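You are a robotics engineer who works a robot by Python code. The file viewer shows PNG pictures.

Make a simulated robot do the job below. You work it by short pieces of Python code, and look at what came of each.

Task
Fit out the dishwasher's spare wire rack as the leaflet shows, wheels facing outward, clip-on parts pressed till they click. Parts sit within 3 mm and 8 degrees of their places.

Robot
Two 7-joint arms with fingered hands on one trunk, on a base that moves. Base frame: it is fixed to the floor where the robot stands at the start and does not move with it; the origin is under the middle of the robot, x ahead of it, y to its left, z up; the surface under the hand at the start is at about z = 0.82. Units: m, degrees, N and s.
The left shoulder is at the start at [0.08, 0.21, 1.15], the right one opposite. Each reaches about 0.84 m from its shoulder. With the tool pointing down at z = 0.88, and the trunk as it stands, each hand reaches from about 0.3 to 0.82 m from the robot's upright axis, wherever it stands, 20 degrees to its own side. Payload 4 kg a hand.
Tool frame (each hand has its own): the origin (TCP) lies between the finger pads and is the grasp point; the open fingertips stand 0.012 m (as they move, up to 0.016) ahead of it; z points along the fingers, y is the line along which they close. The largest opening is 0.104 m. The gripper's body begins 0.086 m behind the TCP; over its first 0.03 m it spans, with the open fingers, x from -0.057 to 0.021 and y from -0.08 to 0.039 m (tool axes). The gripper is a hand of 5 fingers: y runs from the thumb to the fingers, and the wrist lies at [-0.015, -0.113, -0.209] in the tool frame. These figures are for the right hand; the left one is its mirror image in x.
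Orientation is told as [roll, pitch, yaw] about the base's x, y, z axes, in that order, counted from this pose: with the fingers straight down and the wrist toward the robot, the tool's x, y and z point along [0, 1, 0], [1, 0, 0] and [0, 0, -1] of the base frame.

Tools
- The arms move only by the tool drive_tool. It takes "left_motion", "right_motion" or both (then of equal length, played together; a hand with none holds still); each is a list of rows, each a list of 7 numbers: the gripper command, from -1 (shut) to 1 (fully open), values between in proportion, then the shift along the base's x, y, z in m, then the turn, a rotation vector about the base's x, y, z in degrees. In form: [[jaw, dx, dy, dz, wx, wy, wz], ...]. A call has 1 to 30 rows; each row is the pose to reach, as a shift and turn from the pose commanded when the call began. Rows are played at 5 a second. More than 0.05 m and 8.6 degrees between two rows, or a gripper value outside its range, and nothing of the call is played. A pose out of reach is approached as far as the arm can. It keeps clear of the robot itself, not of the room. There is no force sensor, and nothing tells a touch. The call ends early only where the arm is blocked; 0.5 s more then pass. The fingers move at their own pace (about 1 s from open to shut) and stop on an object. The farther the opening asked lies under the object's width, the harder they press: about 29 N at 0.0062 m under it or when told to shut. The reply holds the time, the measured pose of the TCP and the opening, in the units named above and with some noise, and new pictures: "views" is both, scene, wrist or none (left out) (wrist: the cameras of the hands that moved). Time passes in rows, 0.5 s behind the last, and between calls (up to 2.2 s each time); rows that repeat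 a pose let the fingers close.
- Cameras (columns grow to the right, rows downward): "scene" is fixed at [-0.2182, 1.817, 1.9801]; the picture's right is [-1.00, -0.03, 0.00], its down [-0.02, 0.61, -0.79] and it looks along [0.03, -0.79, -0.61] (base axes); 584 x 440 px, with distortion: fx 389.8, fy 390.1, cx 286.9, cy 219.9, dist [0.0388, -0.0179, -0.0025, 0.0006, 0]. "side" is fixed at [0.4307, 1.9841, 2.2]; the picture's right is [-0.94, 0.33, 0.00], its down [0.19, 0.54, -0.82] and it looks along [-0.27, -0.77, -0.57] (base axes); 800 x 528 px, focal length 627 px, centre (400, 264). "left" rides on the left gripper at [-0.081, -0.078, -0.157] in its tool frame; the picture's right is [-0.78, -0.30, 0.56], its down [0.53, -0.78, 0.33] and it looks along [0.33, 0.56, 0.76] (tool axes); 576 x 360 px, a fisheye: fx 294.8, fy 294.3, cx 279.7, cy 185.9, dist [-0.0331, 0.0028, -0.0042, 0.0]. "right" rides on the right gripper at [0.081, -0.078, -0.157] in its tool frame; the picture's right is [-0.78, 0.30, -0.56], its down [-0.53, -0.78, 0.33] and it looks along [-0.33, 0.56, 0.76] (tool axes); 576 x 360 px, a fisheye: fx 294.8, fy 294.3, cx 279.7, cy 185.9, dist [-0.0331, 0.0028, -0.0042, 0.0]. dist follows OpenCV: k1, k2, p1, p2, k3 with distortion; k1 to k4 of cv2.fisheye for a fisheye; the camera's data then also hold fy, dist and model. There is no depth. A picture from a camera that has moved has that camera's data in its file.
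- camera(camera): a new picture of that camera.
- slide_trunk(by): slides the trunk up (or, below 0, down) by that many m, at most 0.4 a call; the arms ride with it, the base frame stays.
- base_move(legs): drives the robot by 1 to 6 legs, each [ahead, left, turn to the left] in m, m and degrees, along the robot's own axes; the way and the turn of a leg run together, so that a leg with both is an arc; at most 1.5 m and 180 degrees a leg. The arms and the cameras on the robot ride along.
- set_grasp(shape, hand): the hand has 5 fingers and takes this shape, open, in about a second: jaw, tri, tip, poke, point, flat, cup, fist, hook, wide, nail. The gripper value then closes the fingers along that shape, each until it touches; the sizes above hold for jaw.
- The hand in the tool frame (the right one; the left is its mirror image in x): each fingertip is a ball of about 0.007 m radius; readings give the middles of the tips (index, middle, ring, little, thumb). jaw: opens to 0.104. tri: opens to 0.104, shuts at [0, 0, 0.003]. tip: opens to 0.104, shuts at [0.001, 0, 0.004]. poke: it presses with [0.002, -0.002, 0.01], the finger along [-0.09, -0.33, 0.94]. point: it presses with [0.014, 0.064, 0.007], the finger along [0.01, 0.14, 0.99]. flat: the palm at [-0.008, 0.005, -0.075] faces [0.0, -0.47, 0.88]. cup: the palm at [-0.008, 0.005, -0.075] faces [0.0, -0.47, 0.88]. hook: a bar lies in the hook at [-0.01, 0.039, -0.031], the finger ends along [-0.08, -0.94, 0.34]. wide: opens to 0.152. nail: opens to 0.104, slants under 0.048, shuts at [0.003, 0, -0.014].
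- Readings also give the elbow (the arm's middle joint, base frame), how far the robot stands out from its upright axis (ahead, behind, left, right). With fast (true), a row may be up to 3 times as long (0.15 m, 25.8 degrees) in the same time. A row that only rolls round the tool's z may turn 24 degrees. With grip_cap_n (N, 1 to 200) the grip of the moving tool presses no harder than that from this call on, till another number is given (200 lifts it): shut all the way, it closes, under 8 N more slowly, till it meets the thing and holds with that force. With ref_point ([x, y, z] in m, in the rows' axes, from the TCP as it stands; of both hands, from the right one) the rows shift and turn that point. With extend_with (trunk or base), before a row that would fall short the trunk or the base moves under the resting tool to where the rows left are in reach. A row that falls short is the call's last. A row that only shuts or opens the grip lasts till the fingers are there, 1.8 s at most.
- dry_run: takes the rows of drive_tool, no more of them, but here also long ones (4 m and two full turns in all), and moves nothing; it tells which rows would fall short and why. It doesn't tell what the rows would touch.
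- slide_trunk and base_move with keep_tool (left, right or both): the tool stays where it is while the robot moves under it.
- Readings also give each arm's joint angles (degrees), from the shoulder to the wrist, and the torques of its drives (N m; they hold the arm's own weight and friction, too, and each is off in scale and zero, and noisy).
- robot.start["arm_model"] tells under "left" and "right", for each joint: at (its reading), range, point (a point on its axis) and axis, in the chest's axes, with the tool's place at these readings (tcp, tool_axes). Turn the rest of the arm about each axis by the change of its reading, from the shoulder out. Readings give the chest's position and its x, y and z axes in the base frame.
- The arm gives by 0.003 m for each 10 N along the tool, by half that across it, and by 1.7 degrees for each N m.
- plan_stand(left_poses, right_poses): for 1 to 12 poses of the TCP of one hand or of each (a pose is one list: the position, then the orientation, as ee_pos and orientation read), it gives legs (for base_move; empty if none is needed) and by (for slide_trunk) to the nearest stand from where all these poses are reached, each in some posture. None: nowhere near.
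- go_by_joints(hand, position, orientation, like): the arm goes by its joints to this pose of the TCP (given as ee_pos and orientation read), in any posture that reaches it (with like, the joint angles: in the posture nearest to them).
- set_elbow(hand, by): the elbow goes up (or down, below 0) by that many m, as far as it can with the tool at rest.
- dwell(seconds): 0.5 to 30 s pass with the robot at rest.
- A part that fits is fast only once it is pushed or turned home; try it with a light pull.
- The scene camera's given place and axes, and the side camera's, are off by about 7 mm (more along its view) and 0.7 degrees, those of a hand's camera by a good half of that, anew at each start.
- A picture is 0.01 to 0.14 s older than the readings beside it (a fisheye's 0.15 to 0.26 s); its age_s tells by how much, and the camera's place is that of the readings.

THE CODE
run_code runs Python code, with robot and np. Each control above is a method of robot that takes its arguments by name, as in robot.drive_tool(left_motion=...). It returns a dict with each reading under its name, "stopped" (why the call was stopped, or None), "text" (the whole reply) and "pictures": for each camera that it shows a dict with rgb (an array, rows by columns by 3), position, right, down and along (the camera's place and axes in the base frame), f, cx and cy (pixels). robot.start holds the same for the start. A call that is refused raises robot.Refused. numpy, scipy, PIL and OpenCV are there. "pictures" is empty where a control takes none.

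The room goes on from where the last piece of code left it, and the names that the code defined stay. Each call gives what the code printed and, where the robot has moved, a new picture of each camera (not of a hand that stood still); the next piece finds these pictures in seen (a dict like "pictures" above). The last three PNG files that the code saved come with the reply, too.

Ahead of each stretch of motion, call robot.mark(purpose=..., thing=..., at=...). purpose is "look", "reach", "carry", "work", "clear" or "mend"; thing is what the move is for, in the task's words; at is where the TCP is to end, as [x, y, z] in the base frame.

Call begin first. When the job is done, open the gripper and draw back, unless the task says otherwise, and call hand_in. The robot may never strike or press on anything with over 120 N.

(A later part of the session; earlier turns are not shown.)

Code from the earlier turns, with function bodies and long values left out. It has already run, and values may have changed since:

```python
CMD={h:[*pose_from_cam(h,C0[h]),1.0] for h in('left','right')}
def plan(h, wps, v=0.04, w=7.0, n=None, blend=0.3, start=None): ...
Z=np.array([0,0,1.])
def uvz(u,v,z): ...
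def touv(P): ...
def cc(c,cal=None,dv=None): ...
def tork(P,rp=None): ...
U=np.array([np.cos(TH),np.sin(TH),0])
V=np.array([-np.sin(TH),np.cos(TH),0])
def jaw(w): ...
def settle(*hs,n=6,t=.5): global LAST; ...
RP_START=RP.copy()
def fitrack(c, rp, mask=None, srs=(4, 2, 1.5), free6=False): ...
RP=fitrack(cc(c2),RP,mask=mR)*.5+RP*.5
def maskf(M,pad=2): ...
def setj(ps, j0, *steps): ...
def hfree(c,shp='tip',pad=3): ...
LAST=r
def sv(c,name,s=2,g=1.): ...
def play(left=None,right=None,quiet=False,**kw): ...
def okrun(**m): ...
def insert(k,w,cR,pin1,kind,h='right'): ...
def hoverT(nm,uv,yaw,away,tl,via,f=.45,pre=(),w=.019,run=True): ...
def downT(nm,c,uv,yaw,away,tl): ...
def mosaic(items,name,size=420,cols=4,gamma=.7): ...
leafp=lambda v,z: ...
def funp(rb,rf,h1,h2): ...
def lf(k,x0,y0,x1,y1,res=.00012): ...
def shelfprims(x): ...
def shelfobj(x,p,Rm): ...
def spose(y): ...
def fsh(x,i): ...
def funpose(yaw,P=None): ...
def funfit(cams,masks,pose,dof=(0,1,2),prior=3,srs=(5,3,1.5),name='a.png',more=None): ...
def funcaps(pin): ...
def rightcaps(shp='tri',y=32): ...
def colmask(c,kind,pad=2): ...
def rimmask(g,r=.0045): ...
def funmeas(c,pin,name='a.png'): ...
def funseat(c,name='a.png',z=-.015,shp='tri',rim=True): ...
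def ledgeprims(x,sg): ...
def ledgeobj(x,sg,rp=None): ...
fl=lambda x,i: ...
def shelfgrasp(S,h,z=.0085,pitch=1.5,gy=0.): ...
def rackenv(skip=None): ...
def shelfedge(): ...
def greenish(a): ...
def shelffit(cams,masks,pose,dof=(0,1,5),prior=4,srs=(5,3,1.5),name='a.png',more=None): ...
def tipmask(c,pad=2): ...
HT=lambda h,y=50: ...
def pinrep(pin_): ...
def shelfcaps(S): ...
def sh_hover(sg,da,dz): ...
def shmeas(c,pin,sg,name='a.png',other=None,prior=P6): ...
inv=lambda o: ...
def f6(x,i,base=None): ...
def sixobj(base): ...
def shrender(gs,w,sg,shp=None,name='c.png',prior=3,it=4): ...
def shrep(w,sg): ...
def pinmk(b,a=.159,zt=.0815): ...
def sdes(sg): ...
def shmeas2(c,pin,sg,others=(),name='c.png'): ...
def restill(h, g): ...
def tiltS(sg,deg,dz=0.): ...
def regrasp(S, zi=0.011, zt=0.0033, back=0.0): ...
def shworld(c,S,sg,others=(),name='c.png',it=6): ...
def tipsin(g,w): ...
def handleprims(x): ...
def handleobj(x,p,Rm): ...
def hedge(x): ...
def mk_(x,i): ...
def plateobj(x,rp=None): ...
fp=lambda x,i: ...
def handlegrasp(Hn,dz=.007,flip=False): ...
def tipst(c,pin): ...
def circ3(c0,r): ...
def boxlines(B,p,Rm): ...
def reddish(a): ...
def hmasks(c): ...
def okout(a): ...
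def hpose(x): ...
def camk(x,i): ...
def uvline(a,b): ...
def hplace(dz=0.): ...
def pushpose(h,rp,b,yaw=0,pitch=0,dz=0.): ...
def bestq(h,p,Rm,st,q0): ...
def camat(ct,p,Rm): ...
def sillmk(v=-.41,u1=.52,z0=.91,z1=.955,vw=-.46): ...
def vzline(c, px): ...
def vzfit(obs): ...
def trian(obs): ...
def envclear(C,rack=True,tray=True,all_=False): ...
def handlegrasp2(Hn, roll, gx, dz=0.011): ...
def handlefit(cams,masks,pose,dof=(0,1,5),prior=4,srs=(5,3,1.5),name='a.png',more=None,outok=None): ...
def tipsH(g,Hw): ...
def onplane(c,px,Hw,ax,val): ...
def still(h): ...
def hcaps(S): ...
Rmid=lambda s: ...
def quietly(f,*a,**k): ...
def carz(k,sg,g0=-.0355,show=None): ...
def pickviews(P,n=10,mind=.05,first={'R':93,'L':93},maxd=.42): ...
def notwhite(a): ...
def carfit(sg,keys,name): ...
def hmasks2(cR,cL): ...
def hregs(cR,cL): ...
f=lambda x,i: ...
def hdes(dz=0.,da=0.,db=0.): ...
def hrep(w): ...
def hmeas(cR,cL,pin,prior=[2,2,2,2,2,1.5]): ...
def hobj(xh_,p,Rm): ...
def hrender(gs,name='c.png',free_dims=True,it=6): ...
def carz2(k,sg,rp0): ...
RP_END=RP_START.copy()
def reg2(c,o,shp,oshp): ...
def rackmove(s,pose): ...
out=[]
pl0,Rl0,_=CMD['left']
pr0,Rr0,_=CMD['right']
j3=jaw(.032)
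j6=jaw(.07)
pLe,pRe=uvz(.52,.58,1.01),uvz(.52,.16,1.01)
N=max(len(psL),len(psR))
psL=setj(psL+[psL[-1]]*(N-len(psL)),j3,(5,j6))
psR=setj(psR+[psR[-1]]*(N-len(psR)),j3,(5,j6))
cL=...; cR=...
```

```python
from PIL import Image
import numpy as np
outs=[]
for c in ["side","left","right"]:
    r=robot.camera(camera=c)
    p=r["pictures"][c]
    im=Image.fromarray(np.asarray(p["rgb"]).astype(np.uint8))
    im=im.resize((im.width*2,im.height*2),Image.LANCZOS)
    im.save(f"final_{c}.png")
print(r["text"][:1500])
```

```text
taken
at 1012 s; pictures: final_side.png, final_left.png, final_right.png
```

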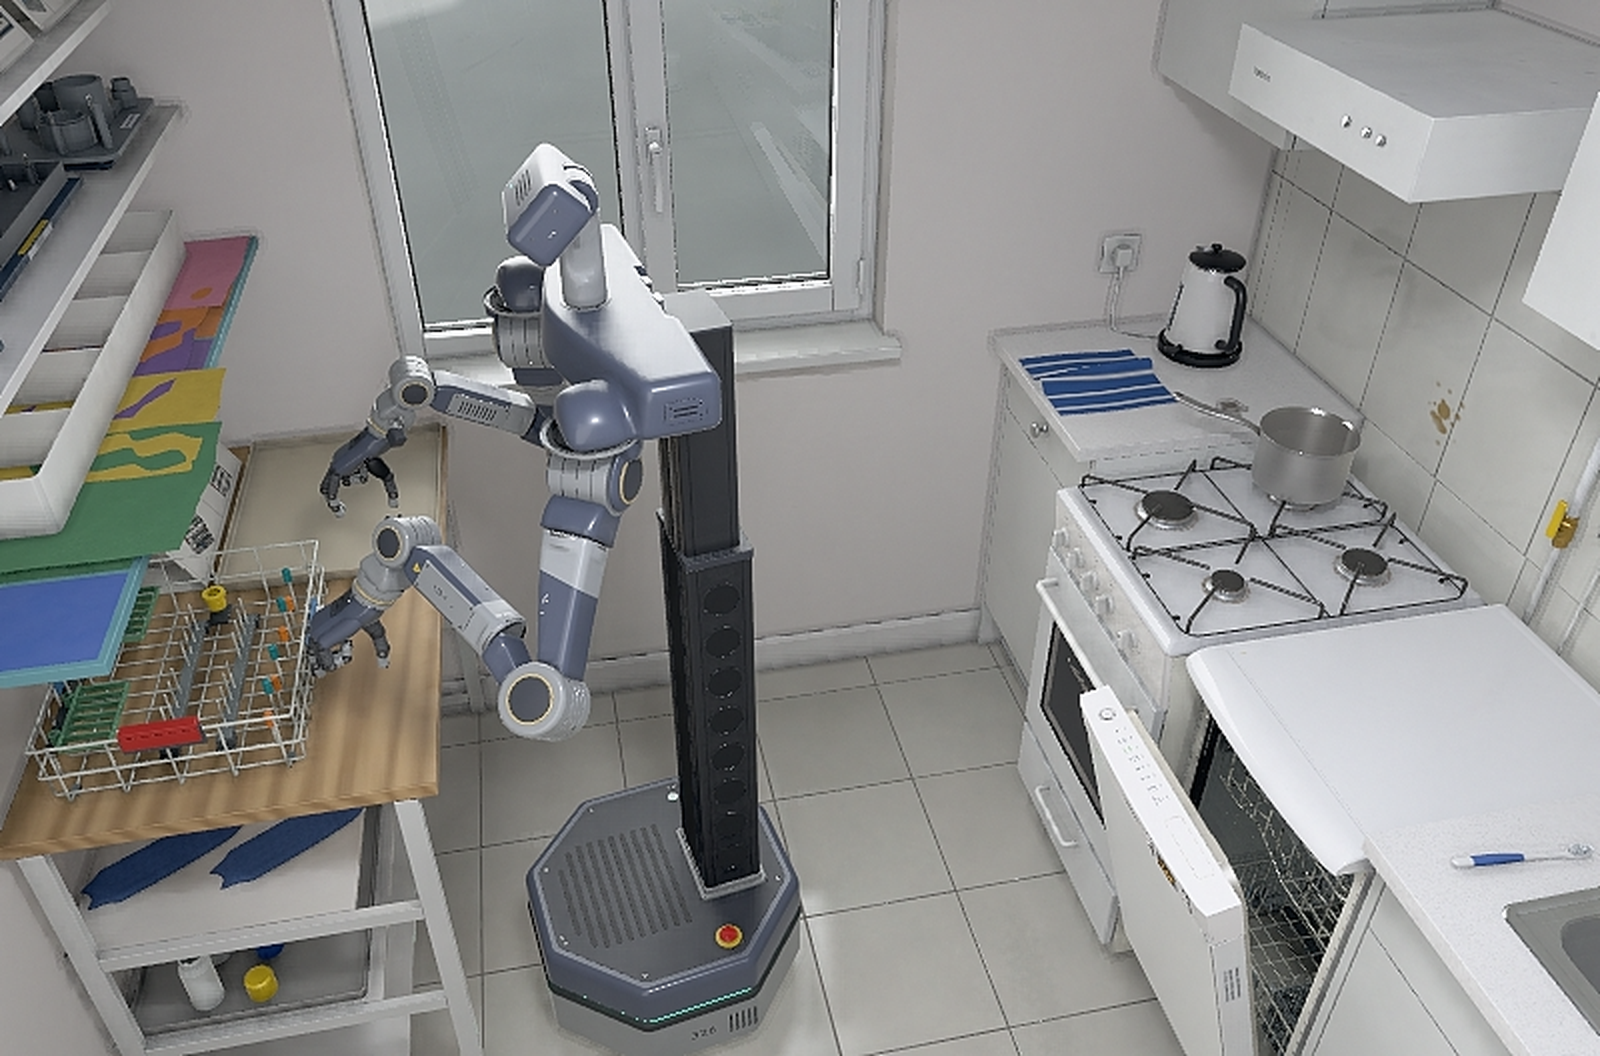

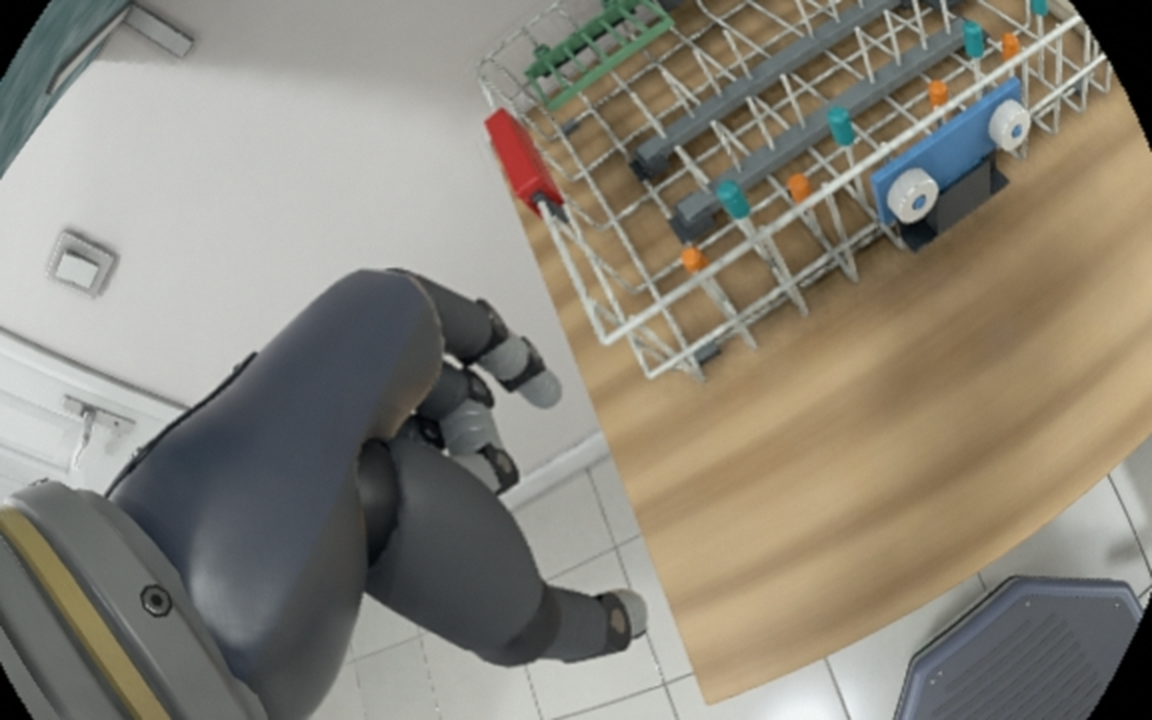

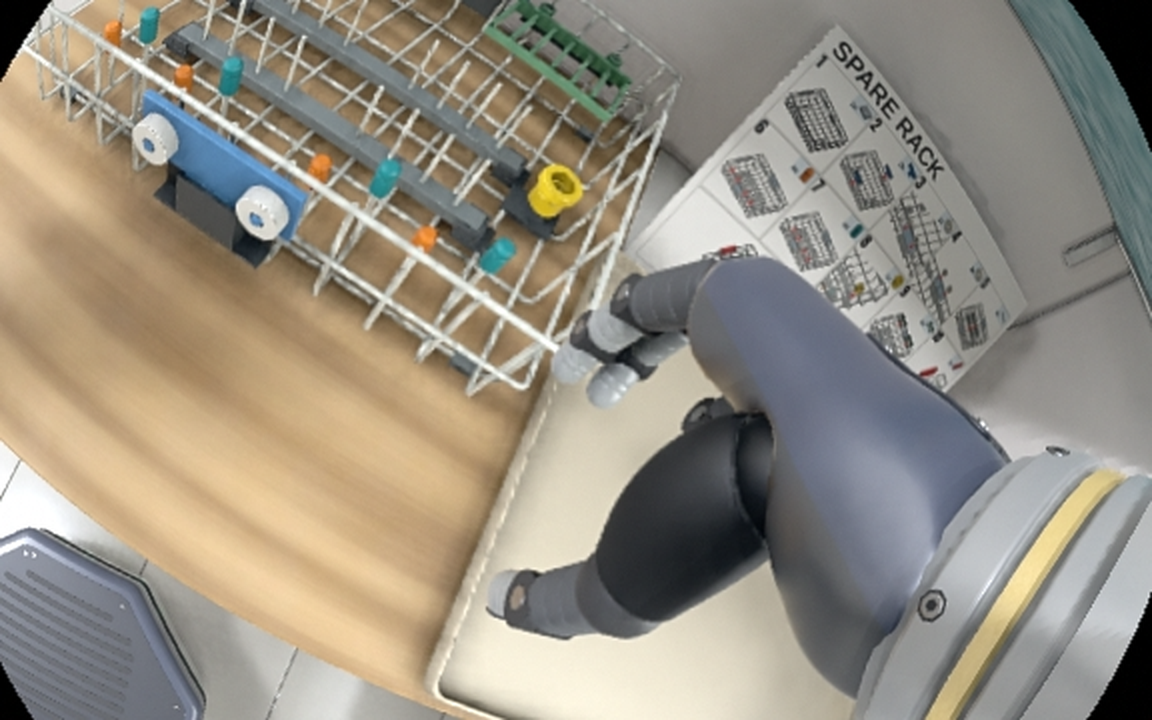

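Request:
hand_in()

```text
Handed in.
```

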